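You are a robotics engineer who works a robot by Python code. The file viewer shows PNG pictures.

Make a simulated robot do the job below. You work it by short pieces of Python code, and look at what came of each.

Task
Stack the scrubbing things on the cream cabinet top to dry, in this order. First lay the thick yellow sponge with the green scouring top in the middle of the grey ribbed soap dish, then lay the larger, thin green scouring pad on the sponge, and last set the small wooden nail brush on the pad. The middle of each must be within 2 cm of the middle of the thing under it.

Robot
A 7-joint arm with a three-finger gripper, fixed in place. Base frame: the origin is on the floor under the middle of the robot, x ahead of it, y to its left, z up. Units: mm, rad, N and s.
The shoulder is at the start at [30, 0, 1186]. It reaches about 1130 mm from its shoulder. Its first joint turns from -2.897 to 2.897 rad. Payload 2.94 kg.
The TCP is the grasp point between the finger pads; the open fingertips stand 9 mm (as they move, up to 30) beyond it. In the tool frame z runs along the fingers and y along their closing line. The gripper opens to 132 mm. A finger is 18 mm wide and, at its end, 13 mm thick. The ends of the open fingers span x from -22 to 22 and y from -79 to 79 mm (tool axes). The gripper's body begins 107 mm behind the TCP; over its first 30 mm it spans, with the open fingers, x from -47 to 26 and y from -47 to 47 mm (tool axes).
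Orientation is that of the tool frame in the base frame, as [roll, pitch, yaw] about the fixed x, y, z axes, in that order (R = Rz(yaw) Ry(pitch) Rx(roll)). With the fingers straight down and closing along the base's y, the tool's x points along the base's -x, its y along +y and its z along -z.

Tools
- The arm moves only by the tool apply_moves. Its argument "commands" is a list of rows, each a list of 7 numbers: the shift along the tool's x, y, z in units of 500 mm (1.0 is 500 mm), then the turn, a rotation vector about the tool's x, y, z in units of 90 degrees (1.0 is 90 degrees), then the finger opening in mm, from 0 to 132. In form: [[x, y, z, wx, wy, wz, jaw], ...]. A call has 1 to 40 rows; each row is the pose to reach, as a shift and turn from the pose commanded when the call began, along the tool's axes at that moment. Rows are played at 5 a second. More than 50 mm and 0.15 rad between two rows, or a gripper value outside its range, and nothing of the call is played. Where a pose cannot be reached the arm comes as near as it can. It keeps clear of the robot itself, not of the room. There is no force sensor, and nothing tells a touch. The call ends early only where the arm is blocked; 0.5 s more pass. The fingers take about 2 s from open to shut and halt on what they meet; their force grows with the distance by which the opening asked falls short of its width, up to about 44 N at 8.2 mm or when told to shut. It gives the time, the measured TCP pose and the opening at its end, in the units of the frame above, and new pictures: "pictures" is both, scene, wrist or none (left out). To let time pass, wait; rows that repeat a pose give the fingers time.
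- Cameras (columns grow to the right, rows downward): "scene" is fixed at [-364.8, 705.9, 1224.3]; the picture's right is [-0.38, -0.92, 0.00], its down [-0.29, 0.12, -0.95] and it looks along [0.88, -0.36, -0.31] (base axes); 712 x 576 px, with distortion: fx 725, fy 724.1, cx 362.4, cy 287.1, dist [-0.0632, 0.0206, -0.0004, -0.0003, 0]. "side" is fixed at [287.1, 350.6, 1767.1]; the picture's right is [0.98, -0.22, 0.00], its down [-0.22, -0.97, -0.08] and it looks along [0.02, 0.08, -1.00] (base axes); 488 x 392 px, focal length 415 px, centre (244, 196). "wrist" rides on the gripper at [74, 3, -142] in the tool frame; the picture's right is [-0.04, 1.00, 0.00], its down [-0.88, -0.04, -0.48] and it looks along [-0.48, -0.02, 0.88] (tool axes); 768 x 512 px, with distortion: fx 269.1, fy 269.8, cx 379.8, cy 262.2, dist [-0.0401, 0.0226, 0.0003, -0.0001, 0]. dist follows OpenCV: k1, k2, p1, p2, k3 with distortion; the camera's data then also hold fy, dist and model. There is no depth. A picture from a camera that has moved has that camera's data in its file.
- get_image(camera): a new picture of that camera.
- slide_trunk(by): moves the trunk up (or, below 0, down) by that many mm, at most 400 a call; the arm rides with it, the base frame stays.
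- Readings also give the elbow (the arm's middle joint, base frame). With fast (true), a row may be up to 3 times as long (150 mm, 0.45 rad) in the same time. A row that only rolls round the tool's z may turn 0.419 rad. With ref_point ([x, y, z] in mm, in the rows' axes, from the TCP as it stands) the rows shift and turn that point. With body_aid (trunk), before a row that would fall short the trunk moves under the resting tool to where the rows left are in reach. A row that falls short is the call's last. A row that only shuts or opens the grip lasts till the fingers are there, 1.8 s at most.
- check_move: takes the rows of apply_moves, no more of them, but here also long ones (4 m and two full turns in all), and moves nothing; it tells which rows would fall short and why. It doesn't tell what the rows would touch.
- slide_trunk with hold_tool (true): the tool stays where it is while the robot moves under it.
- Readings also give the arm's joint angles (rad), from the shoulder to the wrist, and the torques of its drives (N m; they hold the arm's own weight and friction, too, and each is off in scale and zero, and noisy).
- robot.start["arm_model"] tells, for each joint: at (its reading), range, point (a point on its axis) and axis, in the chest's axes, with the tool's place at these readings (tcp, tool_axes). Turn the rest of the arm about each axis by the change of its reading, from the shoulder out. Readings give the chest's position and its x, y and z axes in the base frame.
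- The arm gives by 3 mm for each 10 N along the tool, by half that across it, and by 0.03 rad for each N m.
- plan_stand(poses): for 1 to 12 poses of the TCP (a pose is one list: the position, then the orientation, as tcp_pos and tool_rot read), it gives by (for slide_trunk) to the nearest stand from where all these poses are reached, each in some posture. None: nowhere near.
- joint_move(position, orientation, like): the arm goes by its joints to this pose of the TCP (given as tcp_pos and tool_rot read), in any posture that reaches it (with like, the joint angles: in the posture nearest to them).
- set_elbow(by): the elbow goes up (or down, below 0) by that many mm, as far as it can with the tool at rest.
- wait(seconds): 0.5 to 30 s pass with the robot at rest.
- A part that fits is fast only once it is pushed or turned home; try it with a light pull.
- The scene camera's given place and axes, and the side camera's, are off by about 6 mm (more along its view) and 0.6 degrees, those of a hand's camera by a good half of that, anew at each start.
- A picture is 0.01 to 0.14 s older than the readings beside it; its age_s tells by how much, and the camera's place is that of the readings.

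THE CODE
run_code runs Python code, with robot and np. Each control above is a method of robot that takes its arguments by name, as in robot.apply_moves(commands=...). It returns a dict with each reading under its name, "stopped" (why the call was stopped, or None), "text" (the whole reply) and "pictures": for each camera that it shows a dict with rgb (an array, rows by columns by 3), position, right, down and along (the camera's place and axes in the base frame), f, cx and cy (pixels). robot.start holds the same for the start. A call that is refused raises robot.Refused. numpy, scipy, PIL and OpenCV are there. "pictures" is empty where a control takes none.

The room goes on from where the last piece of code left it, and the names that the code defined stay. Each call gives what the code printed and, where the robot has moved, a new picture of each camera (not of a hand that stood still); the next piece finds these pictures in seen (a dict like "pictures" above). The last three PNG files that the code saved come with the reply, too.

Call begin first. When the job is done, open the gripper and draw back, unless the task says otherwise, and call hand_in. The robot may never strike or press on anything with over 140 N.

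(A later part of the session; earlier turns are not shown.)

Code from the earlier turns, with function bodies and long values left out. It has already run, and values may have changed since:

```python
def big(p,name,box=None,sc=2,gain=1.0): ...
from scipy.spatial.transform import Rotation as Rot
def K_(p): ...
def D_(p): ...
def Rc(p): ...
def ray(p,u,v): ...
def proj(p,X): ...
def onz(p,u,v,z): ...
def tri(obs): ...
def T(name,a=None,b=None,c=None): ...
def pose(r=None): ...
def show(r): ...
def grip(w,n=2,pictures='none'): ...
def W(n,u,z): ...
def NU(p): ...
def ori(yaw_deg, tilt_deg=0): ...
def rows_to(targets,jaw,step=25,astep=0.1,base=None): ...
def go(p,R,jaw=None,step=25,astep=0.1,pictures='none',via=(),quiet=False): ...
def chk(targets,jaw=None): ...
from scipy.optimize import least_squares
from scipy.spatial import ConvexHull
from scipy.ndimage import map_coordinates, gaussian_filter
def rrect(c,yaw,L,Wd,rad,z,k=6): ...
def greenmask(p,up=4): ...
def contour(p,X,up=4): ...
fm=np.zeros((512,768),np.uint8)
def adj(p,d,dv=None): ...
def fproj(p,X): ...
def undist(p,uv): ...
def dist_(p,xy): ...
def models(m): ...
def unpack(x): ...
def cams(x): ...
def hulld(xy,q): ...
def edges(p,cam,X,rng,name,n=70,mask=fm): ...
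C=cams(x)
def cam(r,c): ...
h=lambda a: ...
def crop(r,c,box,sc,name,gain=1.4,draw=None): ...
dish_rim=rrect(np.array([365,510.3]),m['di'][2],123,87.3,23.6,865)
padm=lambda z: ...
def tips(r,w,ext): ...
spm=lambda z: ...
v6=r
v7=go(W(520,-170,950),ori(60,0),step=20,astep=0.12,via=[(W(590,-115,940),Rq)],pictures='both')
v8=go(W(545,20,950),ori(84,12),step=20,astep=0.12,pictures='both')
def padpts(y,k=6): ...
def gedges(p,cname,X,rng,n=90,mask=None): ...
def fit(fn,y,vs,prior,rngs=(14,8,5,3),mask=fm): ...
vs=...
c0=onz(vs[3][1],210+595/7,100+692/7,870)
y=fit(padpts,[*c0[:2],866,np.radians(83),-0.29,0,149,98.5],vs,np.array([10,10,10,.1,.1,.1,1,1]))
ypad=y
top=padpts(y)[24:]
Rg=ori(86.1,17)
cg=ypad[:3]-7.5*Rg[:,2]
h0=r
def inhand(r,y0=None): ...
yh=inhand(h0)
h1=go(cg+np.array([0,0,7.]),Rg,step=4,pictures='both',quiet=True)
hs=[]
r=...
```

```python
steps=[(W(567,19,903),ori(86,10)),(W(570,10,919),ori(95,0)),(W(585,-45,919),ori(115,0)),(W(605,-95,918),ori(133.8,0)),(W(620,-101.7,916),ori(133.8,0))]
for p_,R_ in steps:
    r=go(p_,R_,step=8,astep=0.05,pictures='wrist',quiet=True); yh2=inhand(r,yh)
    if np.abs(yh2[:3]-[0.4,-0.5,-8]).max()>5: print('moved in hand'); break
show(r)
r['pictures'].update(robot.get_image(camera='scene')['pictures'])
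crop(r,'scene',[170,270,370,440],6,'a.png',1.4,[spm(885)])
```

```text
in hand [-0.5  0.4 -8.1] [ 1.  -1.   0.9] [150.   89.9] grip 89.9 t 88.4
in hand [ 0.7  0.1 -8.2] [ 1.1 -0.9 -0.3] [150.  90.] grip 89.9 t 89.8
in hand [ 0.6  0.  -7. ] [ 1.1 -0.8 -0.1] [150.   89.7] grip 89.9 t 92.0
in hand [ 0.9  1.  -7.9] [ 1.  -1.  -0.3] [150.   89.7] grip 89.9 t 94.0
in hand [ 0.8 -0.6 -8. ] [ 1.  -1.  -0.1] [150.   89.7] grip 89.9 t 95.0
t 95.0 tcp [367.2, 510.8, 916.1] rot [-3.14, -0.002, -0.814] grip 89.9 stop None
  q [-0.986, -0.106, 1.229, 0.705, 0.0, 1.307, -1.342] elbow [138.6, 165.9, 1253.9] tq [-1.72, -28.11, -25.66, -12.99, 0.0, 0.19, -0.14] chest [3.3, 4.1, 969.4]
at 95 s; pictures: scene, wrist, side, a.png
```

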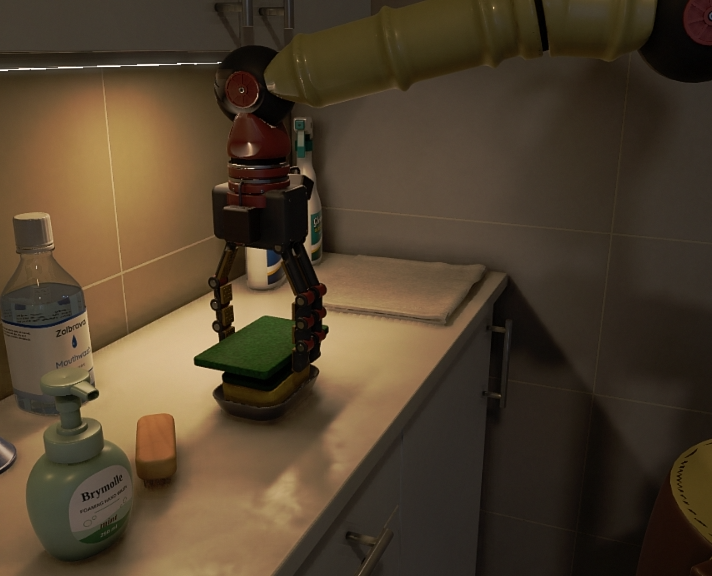

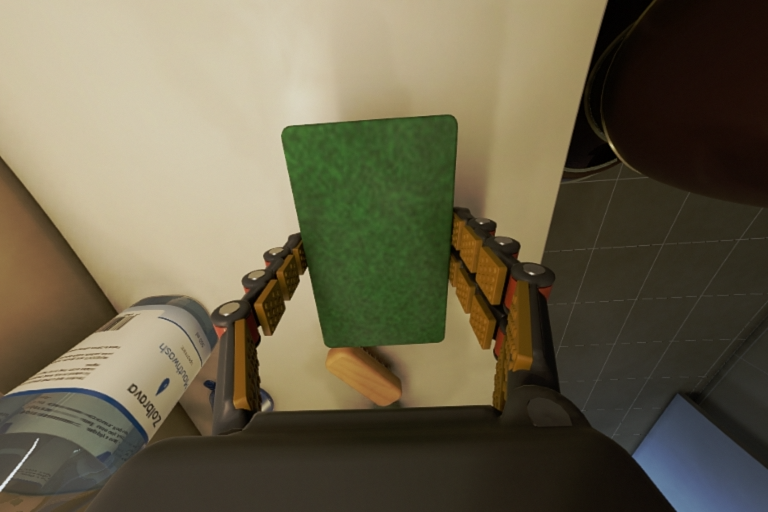

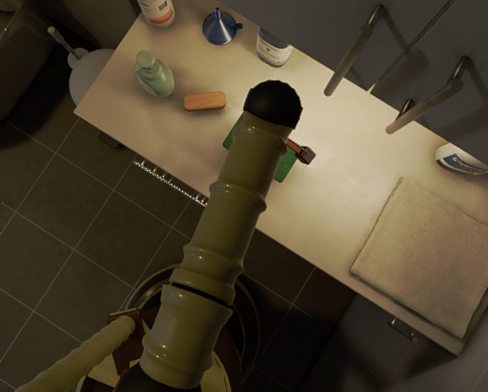

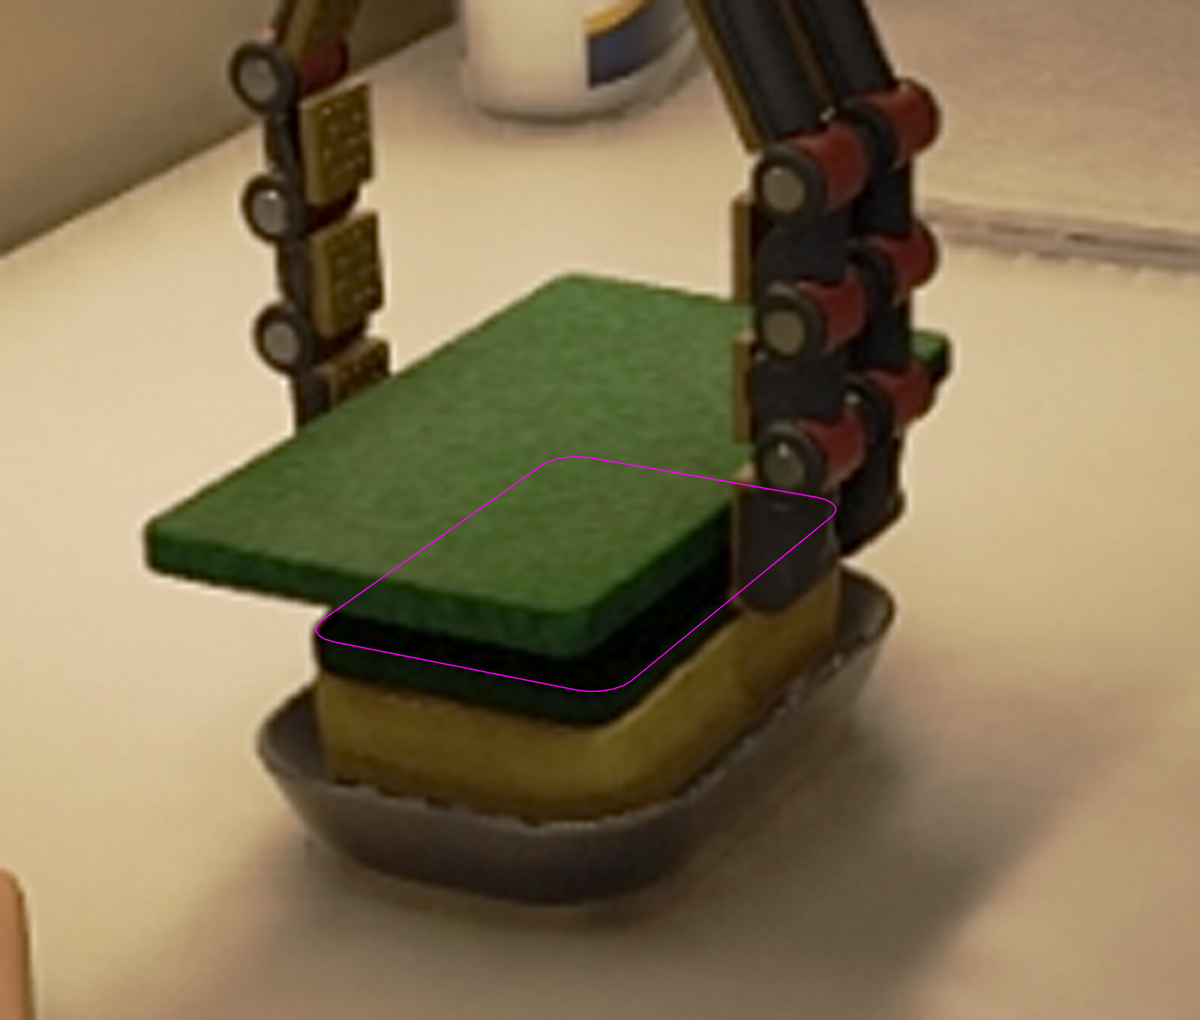

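```python
Rq=ori(133.8,0)
r=go(W(620,-101.7,897),Rq,step=4,pictures='both'); inhand(r,yh)
crop(r,'scene',[170,270,370,440],6,'a.png',1.4)
r=grip(98,2); r=grip(118,3,'both'); show(r)
crop(r,'scene',[170,270,370,440],6,'b.png',1.4)
```

```text
t 96.3 tcp [366.6, 509.6, 898.1] rot [-3.139, -0.002, -0.814] grip 89.9 stop None
  q [-0.986, -0.105, 1.248, 0.719, 0.0, 1.272, -1.34] elbow [141.2, 164.0, 1249.4] tq [-1.56, -27.54, -25.69, -12.99, -0.08, 0.28, -0.2] chest [3.2, 3.9, 969.4]
  err [ 0.1 -0.7  1.1] aerr(deg) [ 0.  -0.2 -0.4] nu [ 619.6 -101.1  898.1] wrist nu [ 618.9 -101.7 1166.1] elbow nu [ 215.8  -16.1 1249.4]
in hand [ 1.6 -1.1 -7.4] [1.  0.6 0.5] [150.   89.7] grip 89.9 t 96.3
t 98.9 tcp [367.5, 510.1, 898.3] rot [3.141, -0.002, -0.814] grip 118.1 stop None
  q [-0.986, -0.099, 1.243, 0.716, 0.0, 1.276, -1.34] elbow [138.6, 164.8, 1250.9] tq [-1.41, -27.45, -25.18, -13.03, -0.1, 0.27, -0.13] chest [3.2, 3.9, 969.4]
at 99 s; pictures: scene, wrist, side, a.png, b.png
```

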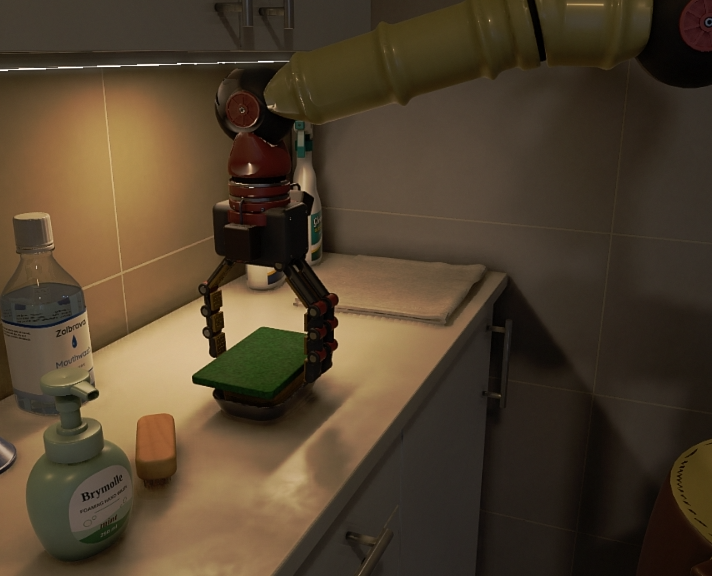

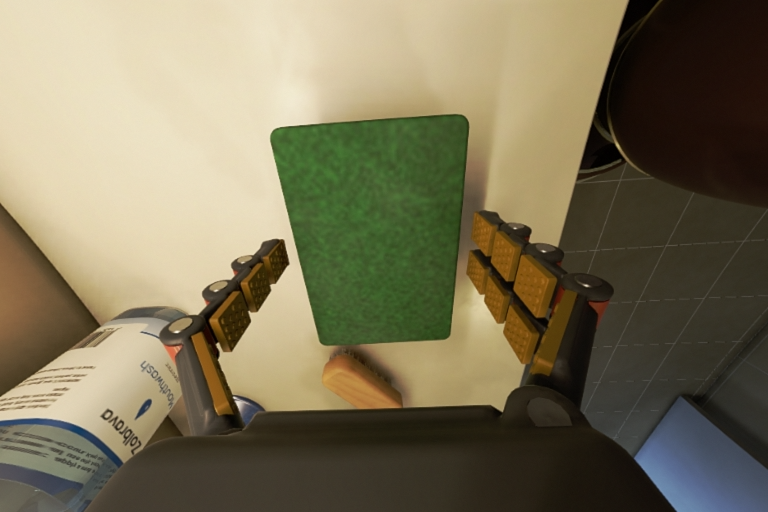

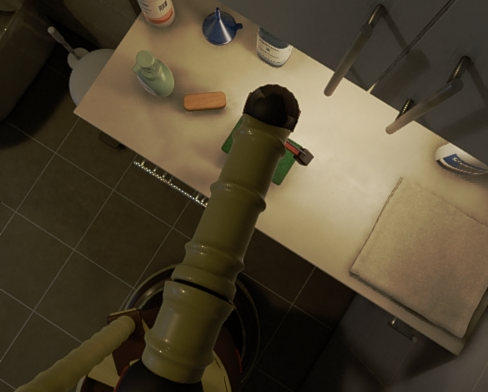

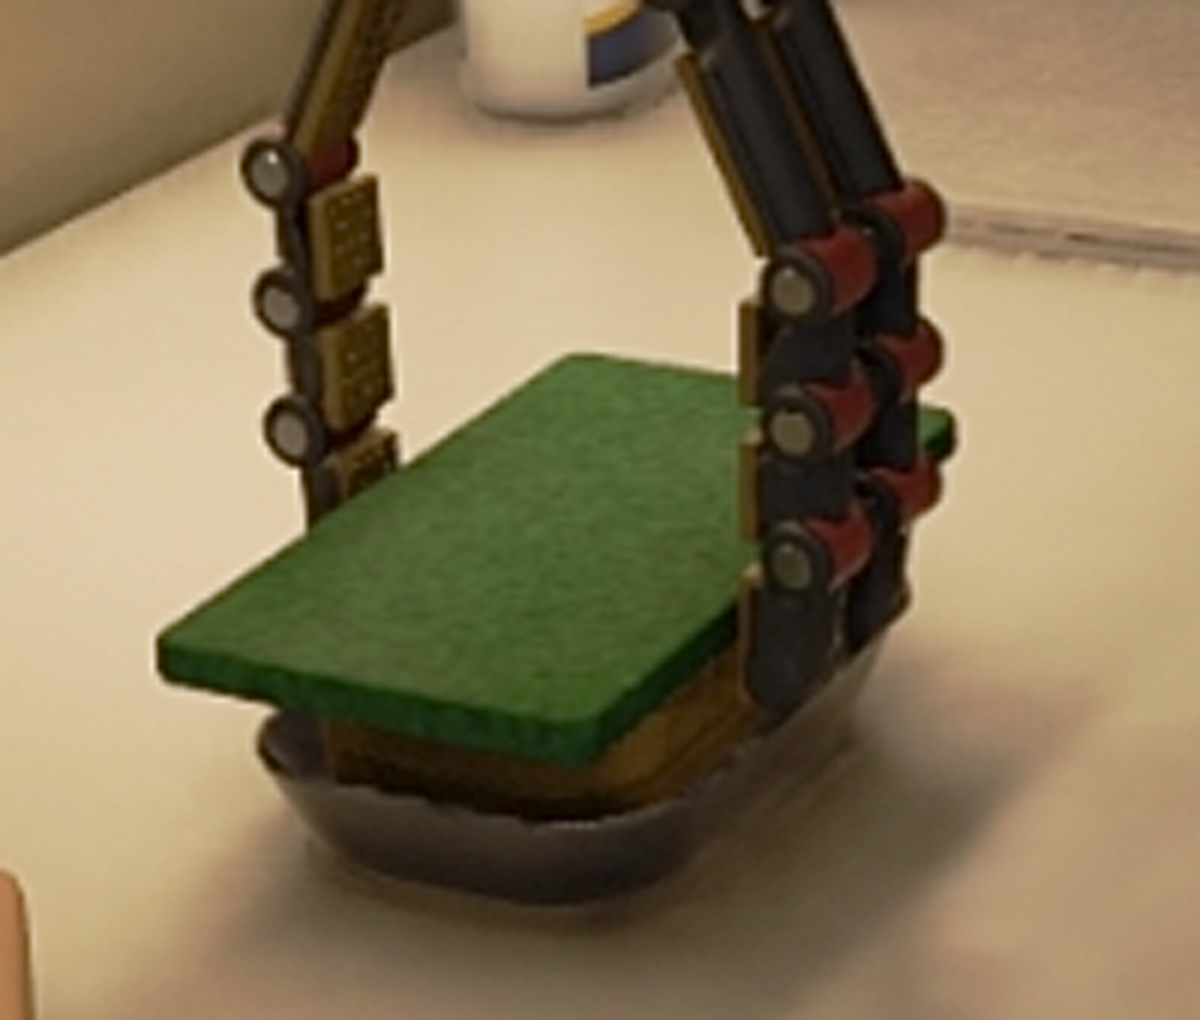

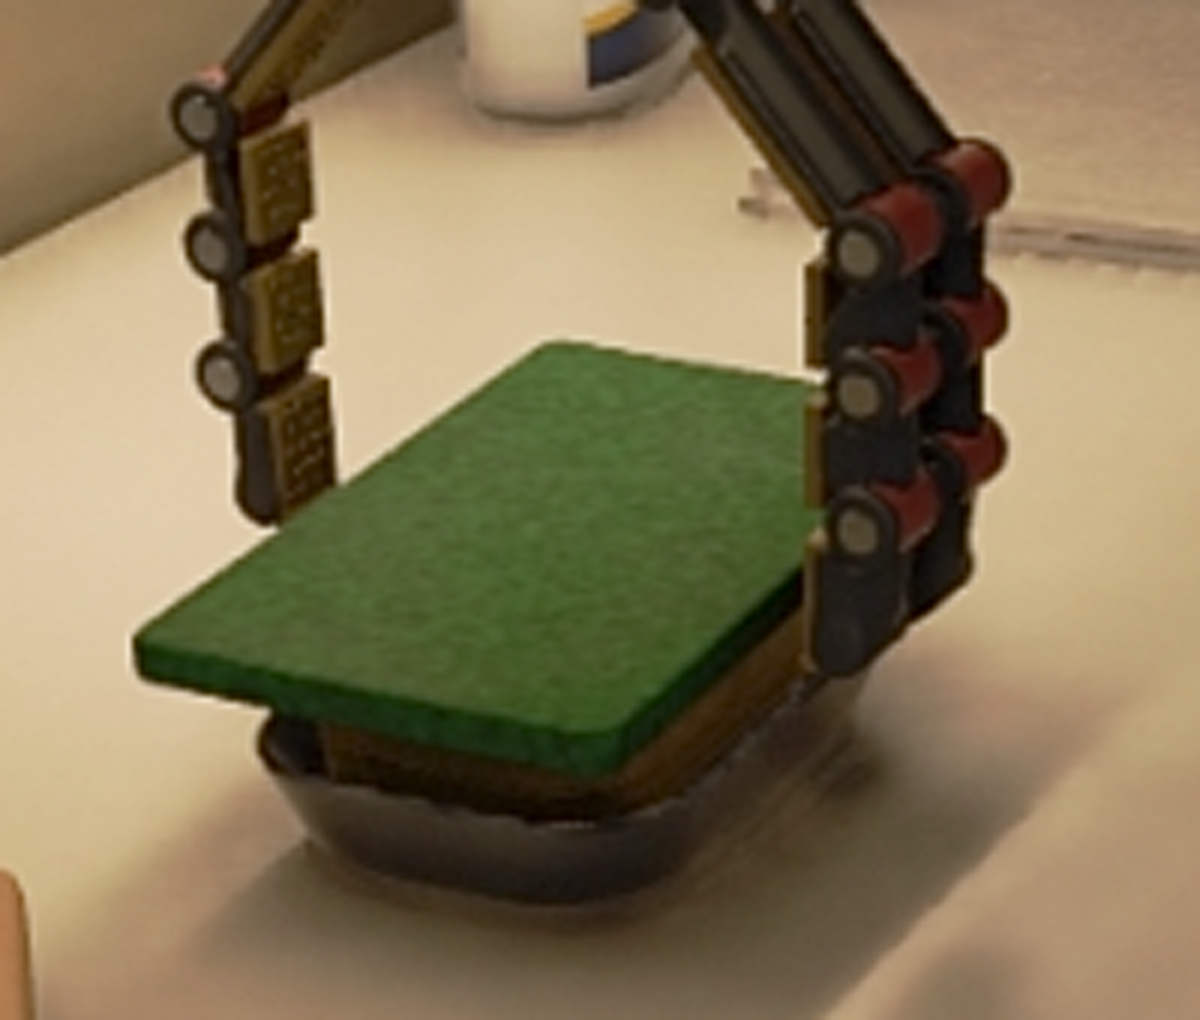

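```python
v9=go(W(615,-101.7,928),Rq,step=10,pictures='both')
grip(75,2)
v10=go(W(615,-190,935),ori(150,0),step=15,pictures='both')
v10['pictures']['side']=robot.get_image(camera='side')['pictures']['side']
vs=[('wrist',cam(v9,'wrist')),('scene',cam(v9,'scene')),('scene',cam(v10,'scene'))]
yp=fit(padpts,[366,510,890,np.radians(134.5),0,0,150,98],vs,np.array([10,10,10,.1,.1,.1,.5,.5]))
print('pad',yp,np.degrees(yp[3:6]),NU(yp[:3]))
hb=lambda a:((a[0]+.5)/3-.5,(a[1]+.5)/3-.5)
for a,b in [((985,280),(495,52)),((1168,392),(578,57))]:
    X,e=tri([(C[6],*hb(a)),(C[5],*h(b))]); print('handle',NU(X),e)
def brpts(y,k=5):
    # wooden back: x,y,ztop,yaw,L,W,H
    return np.vstack([rrect(y[:2],y[3],y[4]-2*i,y[5]-2*i,9-i,z,k) for i,z in ((3,y[2]),(.9,y[2]-1),(0,y[2]-3.5),(0,y[2]-y[6]+3.5),(3,y[2]-y[6]))])
def oedges(p,cname,X,rng,n=70,mask=None):
    xy=fproj(p,X); hh=xy[ConvexHull(xy).vertices]; hh=np.vstack([hh,hh[:1]])
    d=np.r_[0,np.cumsum(np.linalg.norm(np.diff(hh,axis=0),axis=1))]; t=np.linspace(0,d[-1],n,endpoint=False)
    f=lambda t:np.c_[np.interp(t%d[-1],d,hh[:,0]),np.interp(t%d[-1],d,hh[:,1])]
    a=f(t); uv=dist_(p,a); tg=dist_(p,f(t+1e-4))-uv; tg/=np.linalg.norm(tg,axis=1)[:,None]; nr=np.c_[tg[:,1],-tg[:,0]]
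    im=p['rgb'].astype(float); g=gaussian_filter(100*(im[...,2]+im[...,1]-im[...,0])/(im[...,0]+20),0.6); H,Wd=g.shape; out=[]; ss=np.arange(-rng,rng+.01,.1)
    for q,nn in zip(uv,nr):
        if not(5<q[0]<Wd-6 and 5<q[1]<H-6): continue
        if cname=='wrist' and mask is not None and mask[int(q[1]),int(q[0])]: continue
        pr=map_coordinates(g,[q[1]+ss*nn[1],q[0]+ss*nn[0]],order=1); gr=gaussian_filter(np.gradient(pr,.1),4); i=np.argmax(gr)
        if gr[i]<4 or i<3 or i>len(ss)-4: continue
        out.append(q+ss[i]*nn)
    return np.array(out)
def fit2(fn,y,vs,prior,rngs=(8,5,3,2),mask=None):
    y0=np.array(y,float); y=y0.copy()
    for rng in rngs:
        ob=[(p,undist(p,e)) for c,p in vs for e in [oedges(p,c,fn(y),rng,mask=mask)] if len(e)]
        y=least_squares(lambda y:np.concatenate([hulld(fproj(p,fn(y)),q)*p['f'] for p,q in ob]+[(y-y0)/prior]),y,loss='soft_l1',f_scale=.5,x_scale=prior).x
    return y
vs=[('scene',C[5]),('side',C[6]),('wrist',C[4]),('wrist',cam(v7,'wrist')),('wrist',cam(v6,'wrist')),('wrist',cam(v10,'wrist'))]
yb=fit2(brpts,[267,648,875,np.radians(-8.5),92,35,20],vs,np.array([10,10,10,.1,5,5,5]))
print('brush',yb,np.degrees(yb[3]),NU(yb[:3]))
btop=lambda y,dz=3.5:rrect(y[:2],y[3],y[4],y[5],9,y[2]-dz)
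crop(v7,'scene',[90,380,230,520],7,'a.png',1.4,[btop(yb),btop(yb,yb[6]-3.5)])
crop(v10,'wrist',[200,100,600,420],3,'b.png',1.2,[btop(yb),padpts(yp)[24:]])
```

```text
t 100.1 tcp [364.7, 505.8, 929.1] rot [3.141, -0.002, -0.814] grip 118.1 stop None
  q [-0.988, -0.124, 1.211, 0.726, 0.0, 1.323, -1.34] elbow [132.1, 156.9, 1257.6] tq [-1.99, -26.26, -25.2, -12.97, -0.07, 0.37, -0.1] chest [3.1, 3.8, 969.4]
  err [ 1.7 -1.   1.1] aerr(deg) [-0.1 -0.1 -0.4] nu [615.5 -99.8 929.1] wrist nu [ 615.7 -100.3 1197.1] elbow nu [ 204.4  -17.5 1257.6]
t 103.3 tcp [300.9, 569.1, 936.2] rot [-3.14, 0.002, -0.528] grip 74.9 stop None
  q [-1.126, -0.033, 1.14, 0.674, 0.002, 1.354, -1.489] elbow [121.4, 189.3, 1255.4] tq [-1.38, -28.39, -25.37, -13.42, 0.07, 0.17, -0.11] chest [2.9, 4.3, 965.9]
  err [ 0.4 -0.1  1.2] aerr(deg) [ 0.1  0.1 -0.3] nu [ 615.2 -189.6  936.2] wrist nu [ 614.9 -189.  1204.2] elbow nu [ 219.7  -48.  1255.4]
pad [366.8 512.  890.9   2.4   0.    0.  150.   99.2] [134.7   1.2   0.6] [ 621.4 -102.7  890.9]
handle [ 660.2  -44.5 1245.9] [0.8, 0.8]
handle [ 659.6   47.6 1245.9] [0.3, 0.3]
brush [268.2 647.5 875.6  -0.1  93.3  34.7  24.8] -7.957729728988337 [ 647.5 -268.3  875.6]
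at 103 s; pictures: scene, wrist, side, a.png, b.png
```

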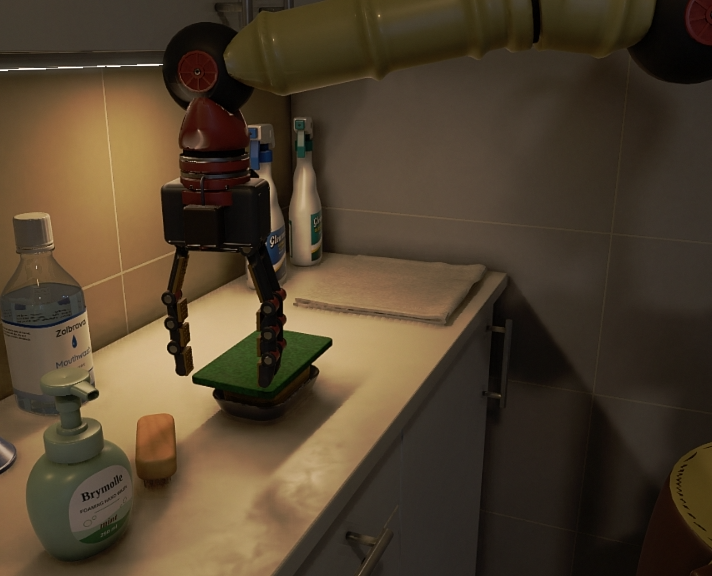

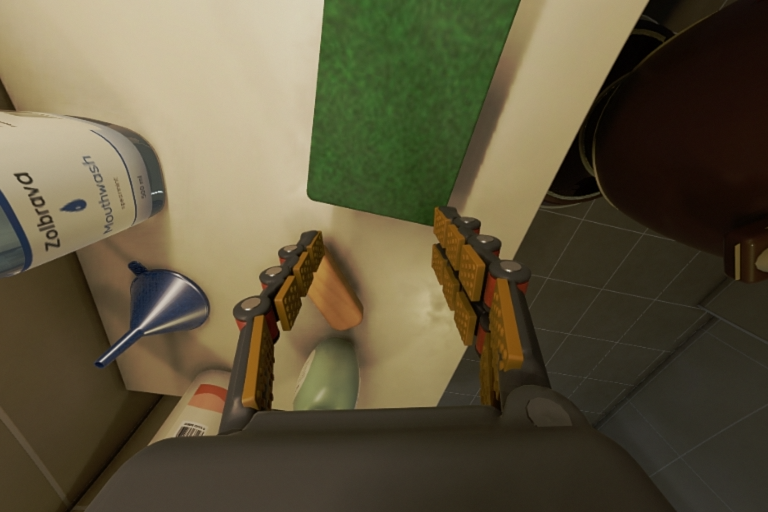

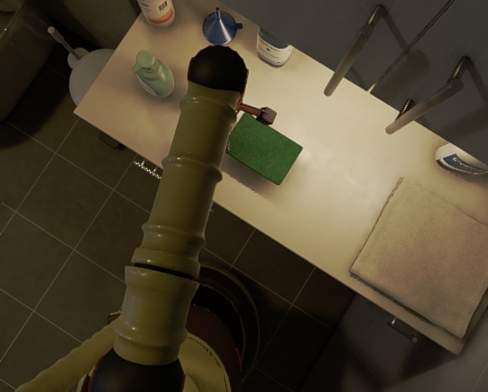

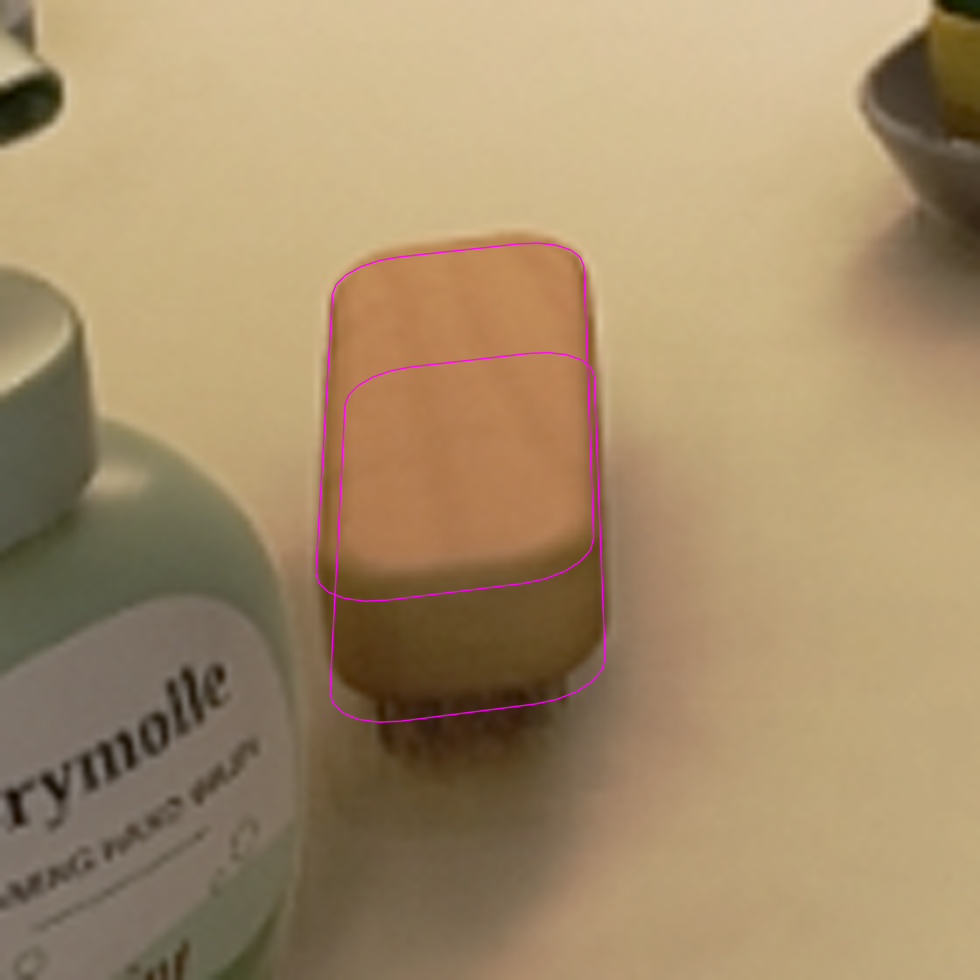

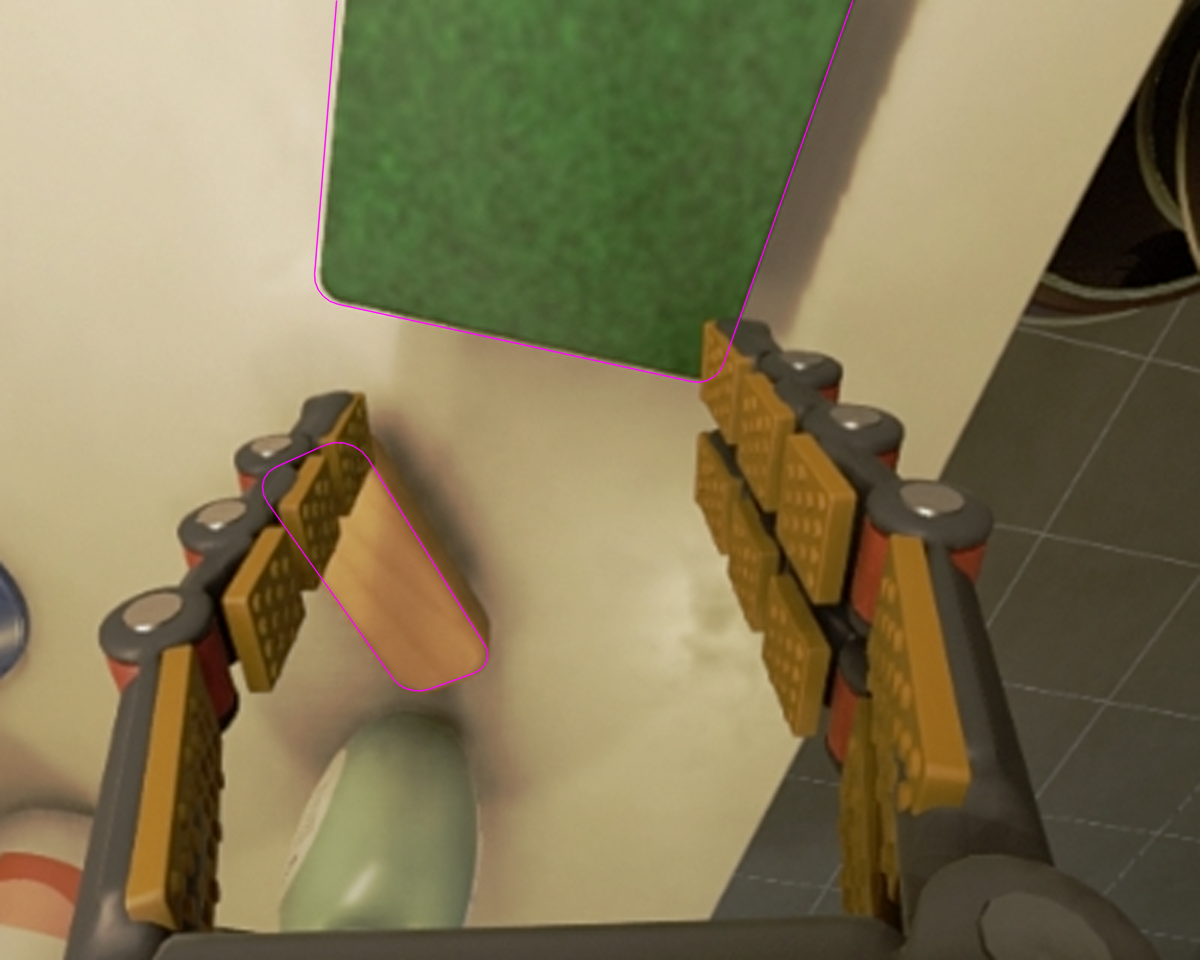

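```python
Rb=ori(172.3,0)
r=go(W(643,-268.3,906),Rb,66,step=12,astep=0.08,via=[(W(618,-262,928),Rb),(W(630,-268,915),Rb)],pictures='both')
crop(r,'wrist',[200,100,600,420],3,'b.png',1.2,[btop(yb)])
```

```text
t 106.1 tcp [265.3, 644.8, 907.0] rot [3.14, -0.003, -0.142] grip 65.6 stop None
  q [-1.222, 0.194, 1.023, 0.56, -0.002, 1.358, -1.778] elbow [120.7, 251.2, 1225.6] tq [-1.92, -33.71, -25.09, -13.45, -0.19, 0.21, -0.14] chest [2.8, 4.7, 964.6]
  err [0.3 0.4 1. ] aerr(deg) [-0.1 -0.2 -0.4] nu [ 643.5 -268.3  907. ] wrist nu [ 643.4 -269.2 1175. ] elbow nu [ 263.   -92.3 1225.6]
at 106 s; pictures: scene, wrist, side, b.png
```

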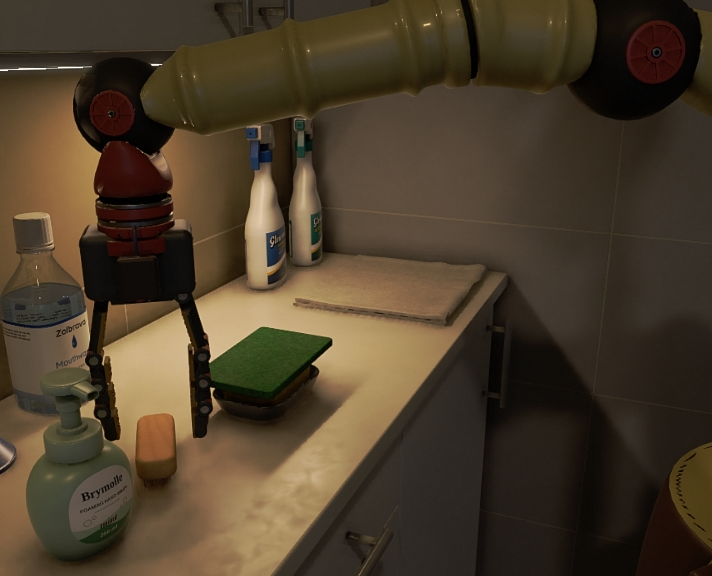

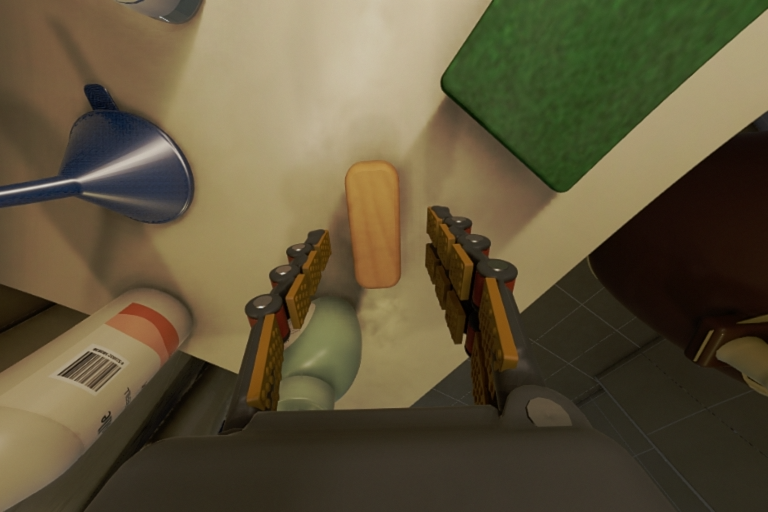

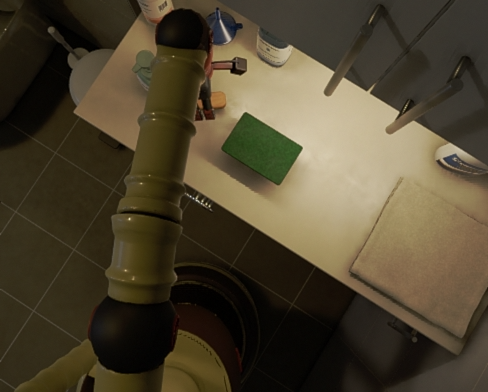

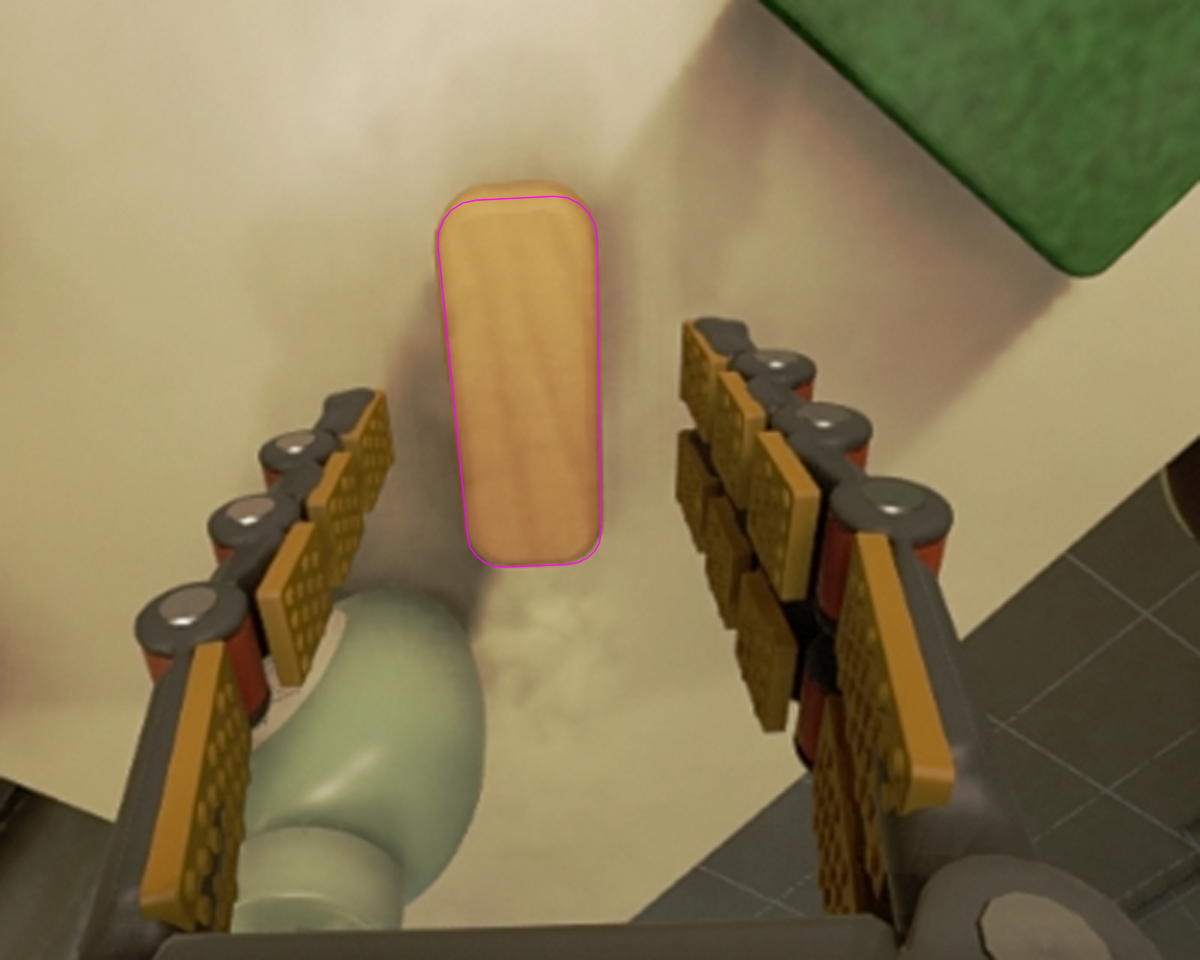

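```python
r=go(W(647.3,-268.3,881),Rb,56,step=6,via=[(W(647.3,-268.3,900),Rb)])
r=grip(40,2); r=grip(29,4,'both'); show(r); gb=r
crop(r,'scene',[60,340,240,520],6,'a.png',1.4)
crop(r,'wrist',[200,100,600,420],3,'b.png',1.2,[btop(yb)])
```

```text
t 107.5 tcp [268.7, 648.7, 880.5] rot [3.138, -0.003, -0.14] grip 55.7 stop None
  q [-1.218, 0.216, 1.037, 0.565, -0.002, 1.318, -1.784] elbow [124.9, 259.0, 1215.2] tq [-0.42, -34.79, -25.95, -12.9, -0.03, 0.1, -0.15] chest [2.9, 5.0, 964.6]
  err [ 0.7  1.3 -0.5] aerr(deg) [-0.2 -0.1 -0.3] nu [ 648.7 -268.7  880.5] wrist nu [ 649.  -269.9 1148.5] elbow nu [ 271.5  -94.8 1215.2]
t 110.3 tcp [268.8, 647.4, 882.1] rot [-3.137, -0.002, -0.143] grip 35.6 stop None
  q [-1.216, 0.209, 1.042, 0.569, 0.0, 1.311, -1.784] elbow [125.5, 254.4, 1217.2] tq [-0.94, -34.3, -25.86, -13.66, -0.06, 0.15, -0.13] chest [2.9, 4.9, 964.6]
at 110 s; pictures: scene, wrist, side, a.png, b.png
```

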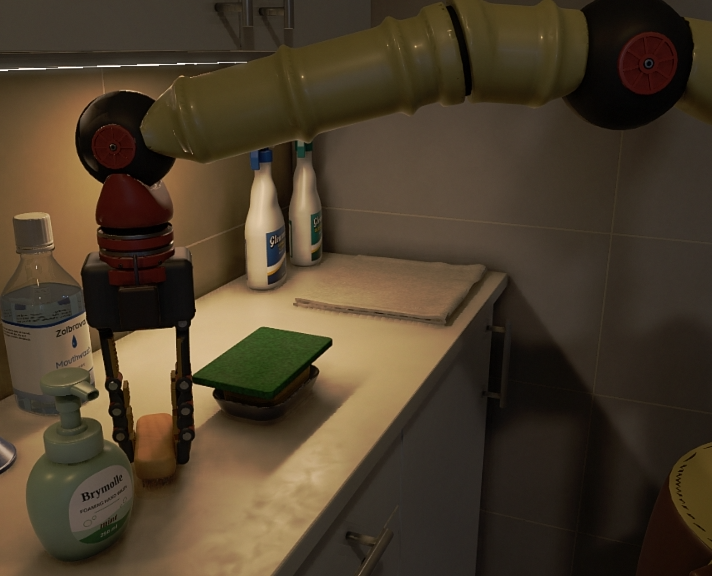

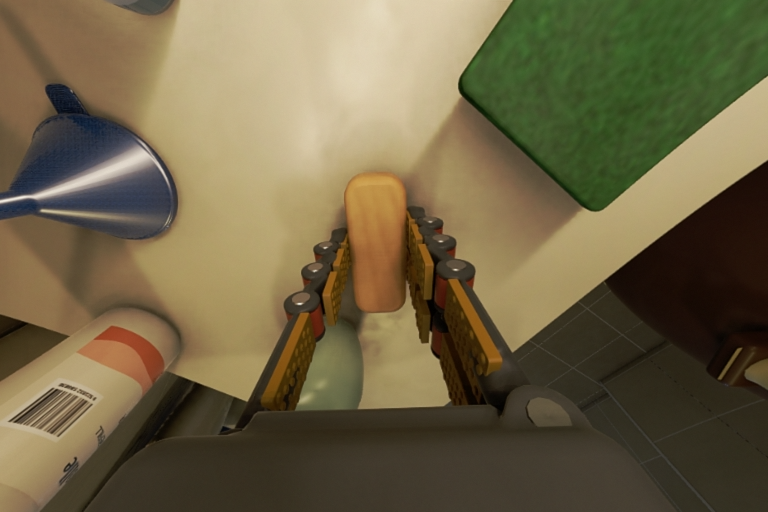

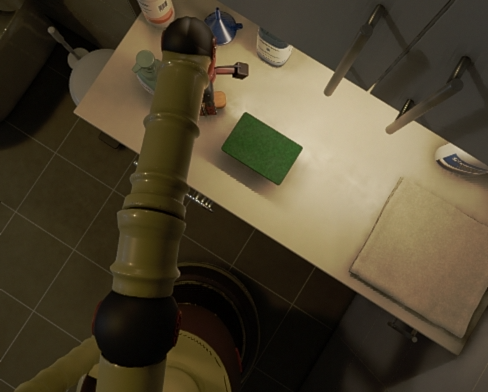

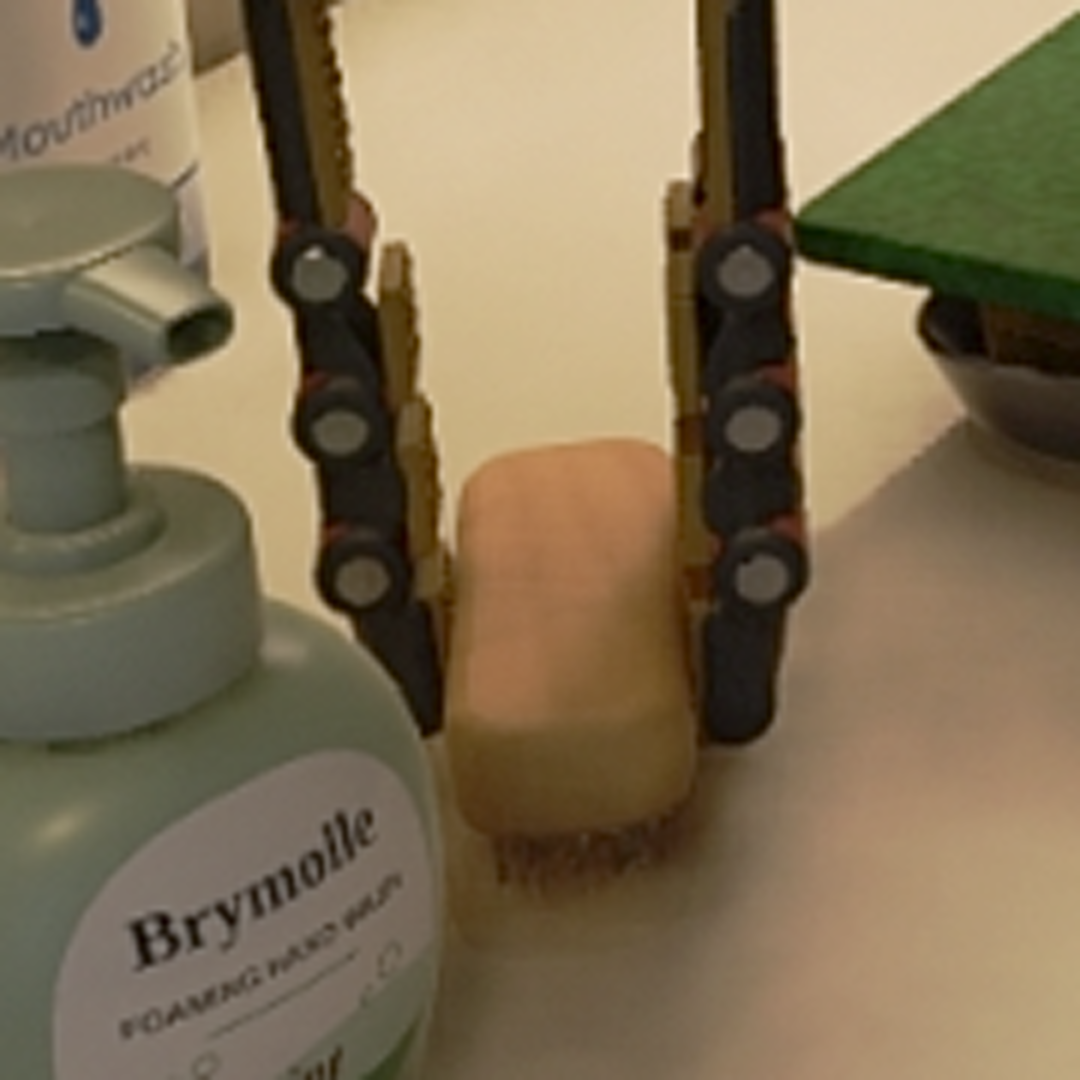

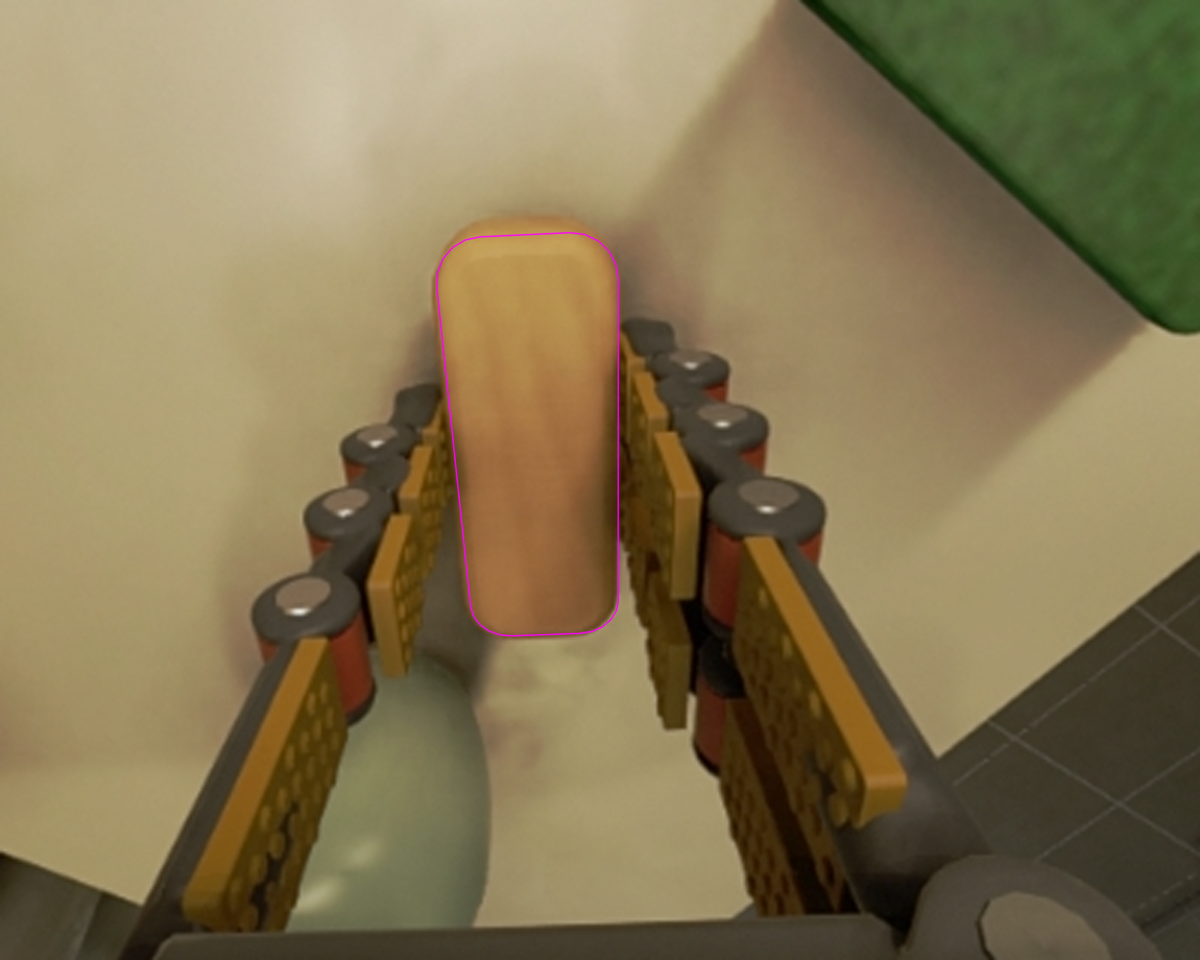

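```python
r=go(W(595,-252,950),ori(160,0),step=9,astep=0.06,via=[(W(644,-268,897),Rb),(W(612,-262,922),Rb)],pictures='both')
```

```text
t 113.0 tcp [243.6, 599.2, 949.8] rot [3.141, -0.002, -0.35] grip 35.6 stop None
  q [-1.23, 0.0, 1.066, 0.688, -0.002, 1.382, -1.56] elbow [103.9, 205.9, 1255.2] tq [-0.93, -28.78, -25.52, -14.08, -0.07, 0.27, -0.18] chest [2.9, 3.9, 961.2]
  err [ 1.1  0.3 -0.2] aerr(deg) [-0.1 -0.1 -0.1] nu [ 595.9 -251.4  949.8] wrist nu [ 595.9 -252.  1217.8] elbow nu [ 219.1  -72.1 1255.2]
at 113 s; pictures: scene, wrist, side
```

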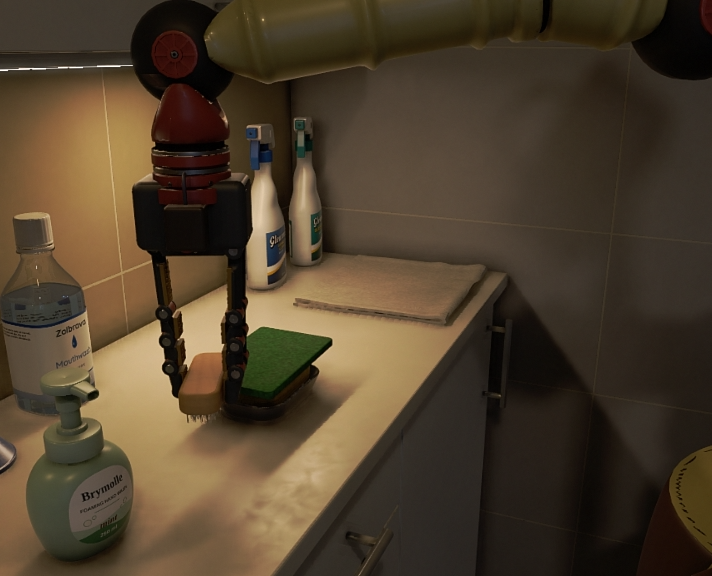

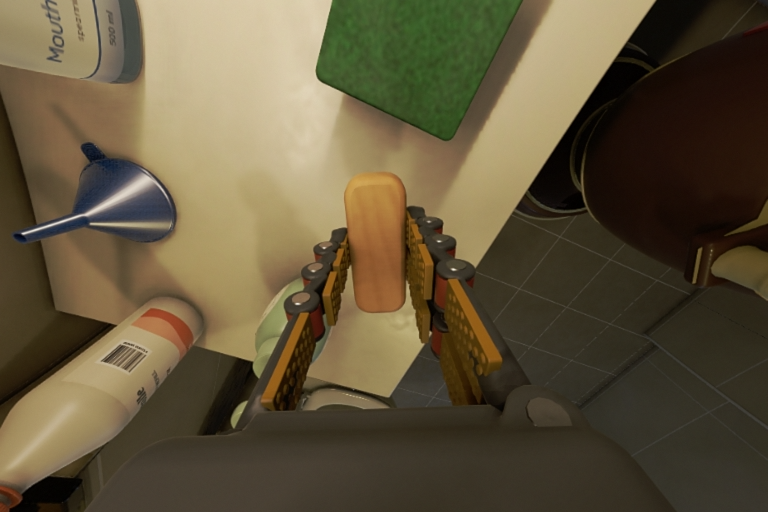

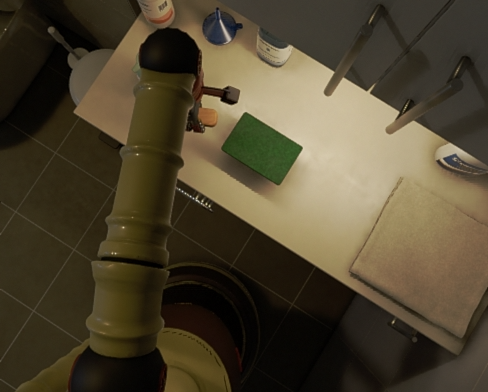

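```python
Rf=ori(135,0)
r=go(W(620.3,-102.5,942),Rf,step=10,astep=0.06,via=[(W(603,-150,950),Rf),(W(612,-108,949),Rf)],pictures='both')
crop(r,'scene',[170,270,370,440],6,'a.png',1.4)
crop(r,'wrist',[200,60,600,420],3,'b.png',1.2,[padpts(yp)[24:]])
```

```text
t 117.1 tcp [368.0, 510.6, 943.9] rot [-3.14, -0.003, -0.79] grip 35.6 stop None
  q [-0.99, -0.082, 1.091, 0.775, -0.005, 1.351, -1.363] elbow [135.9, 160.1, 1264.7] tq [-1.75, -27.92, -24.83, -13.15, -0.19, 0.07, -0.15] chest [2.2, 4.1, 954.4]
  err [ 1.9 -0.5  1.9] aerr(deg) [-0.1 -0.2 -0.3] nu [ 621.3 -100.8  943.9] wrist nu [ 620.8 -101.6 1211.9] elbow nu [ 209.3  -17.1 1264.7]
at 117 s; pictures: scene, wrist, side, a.png, b.png
```

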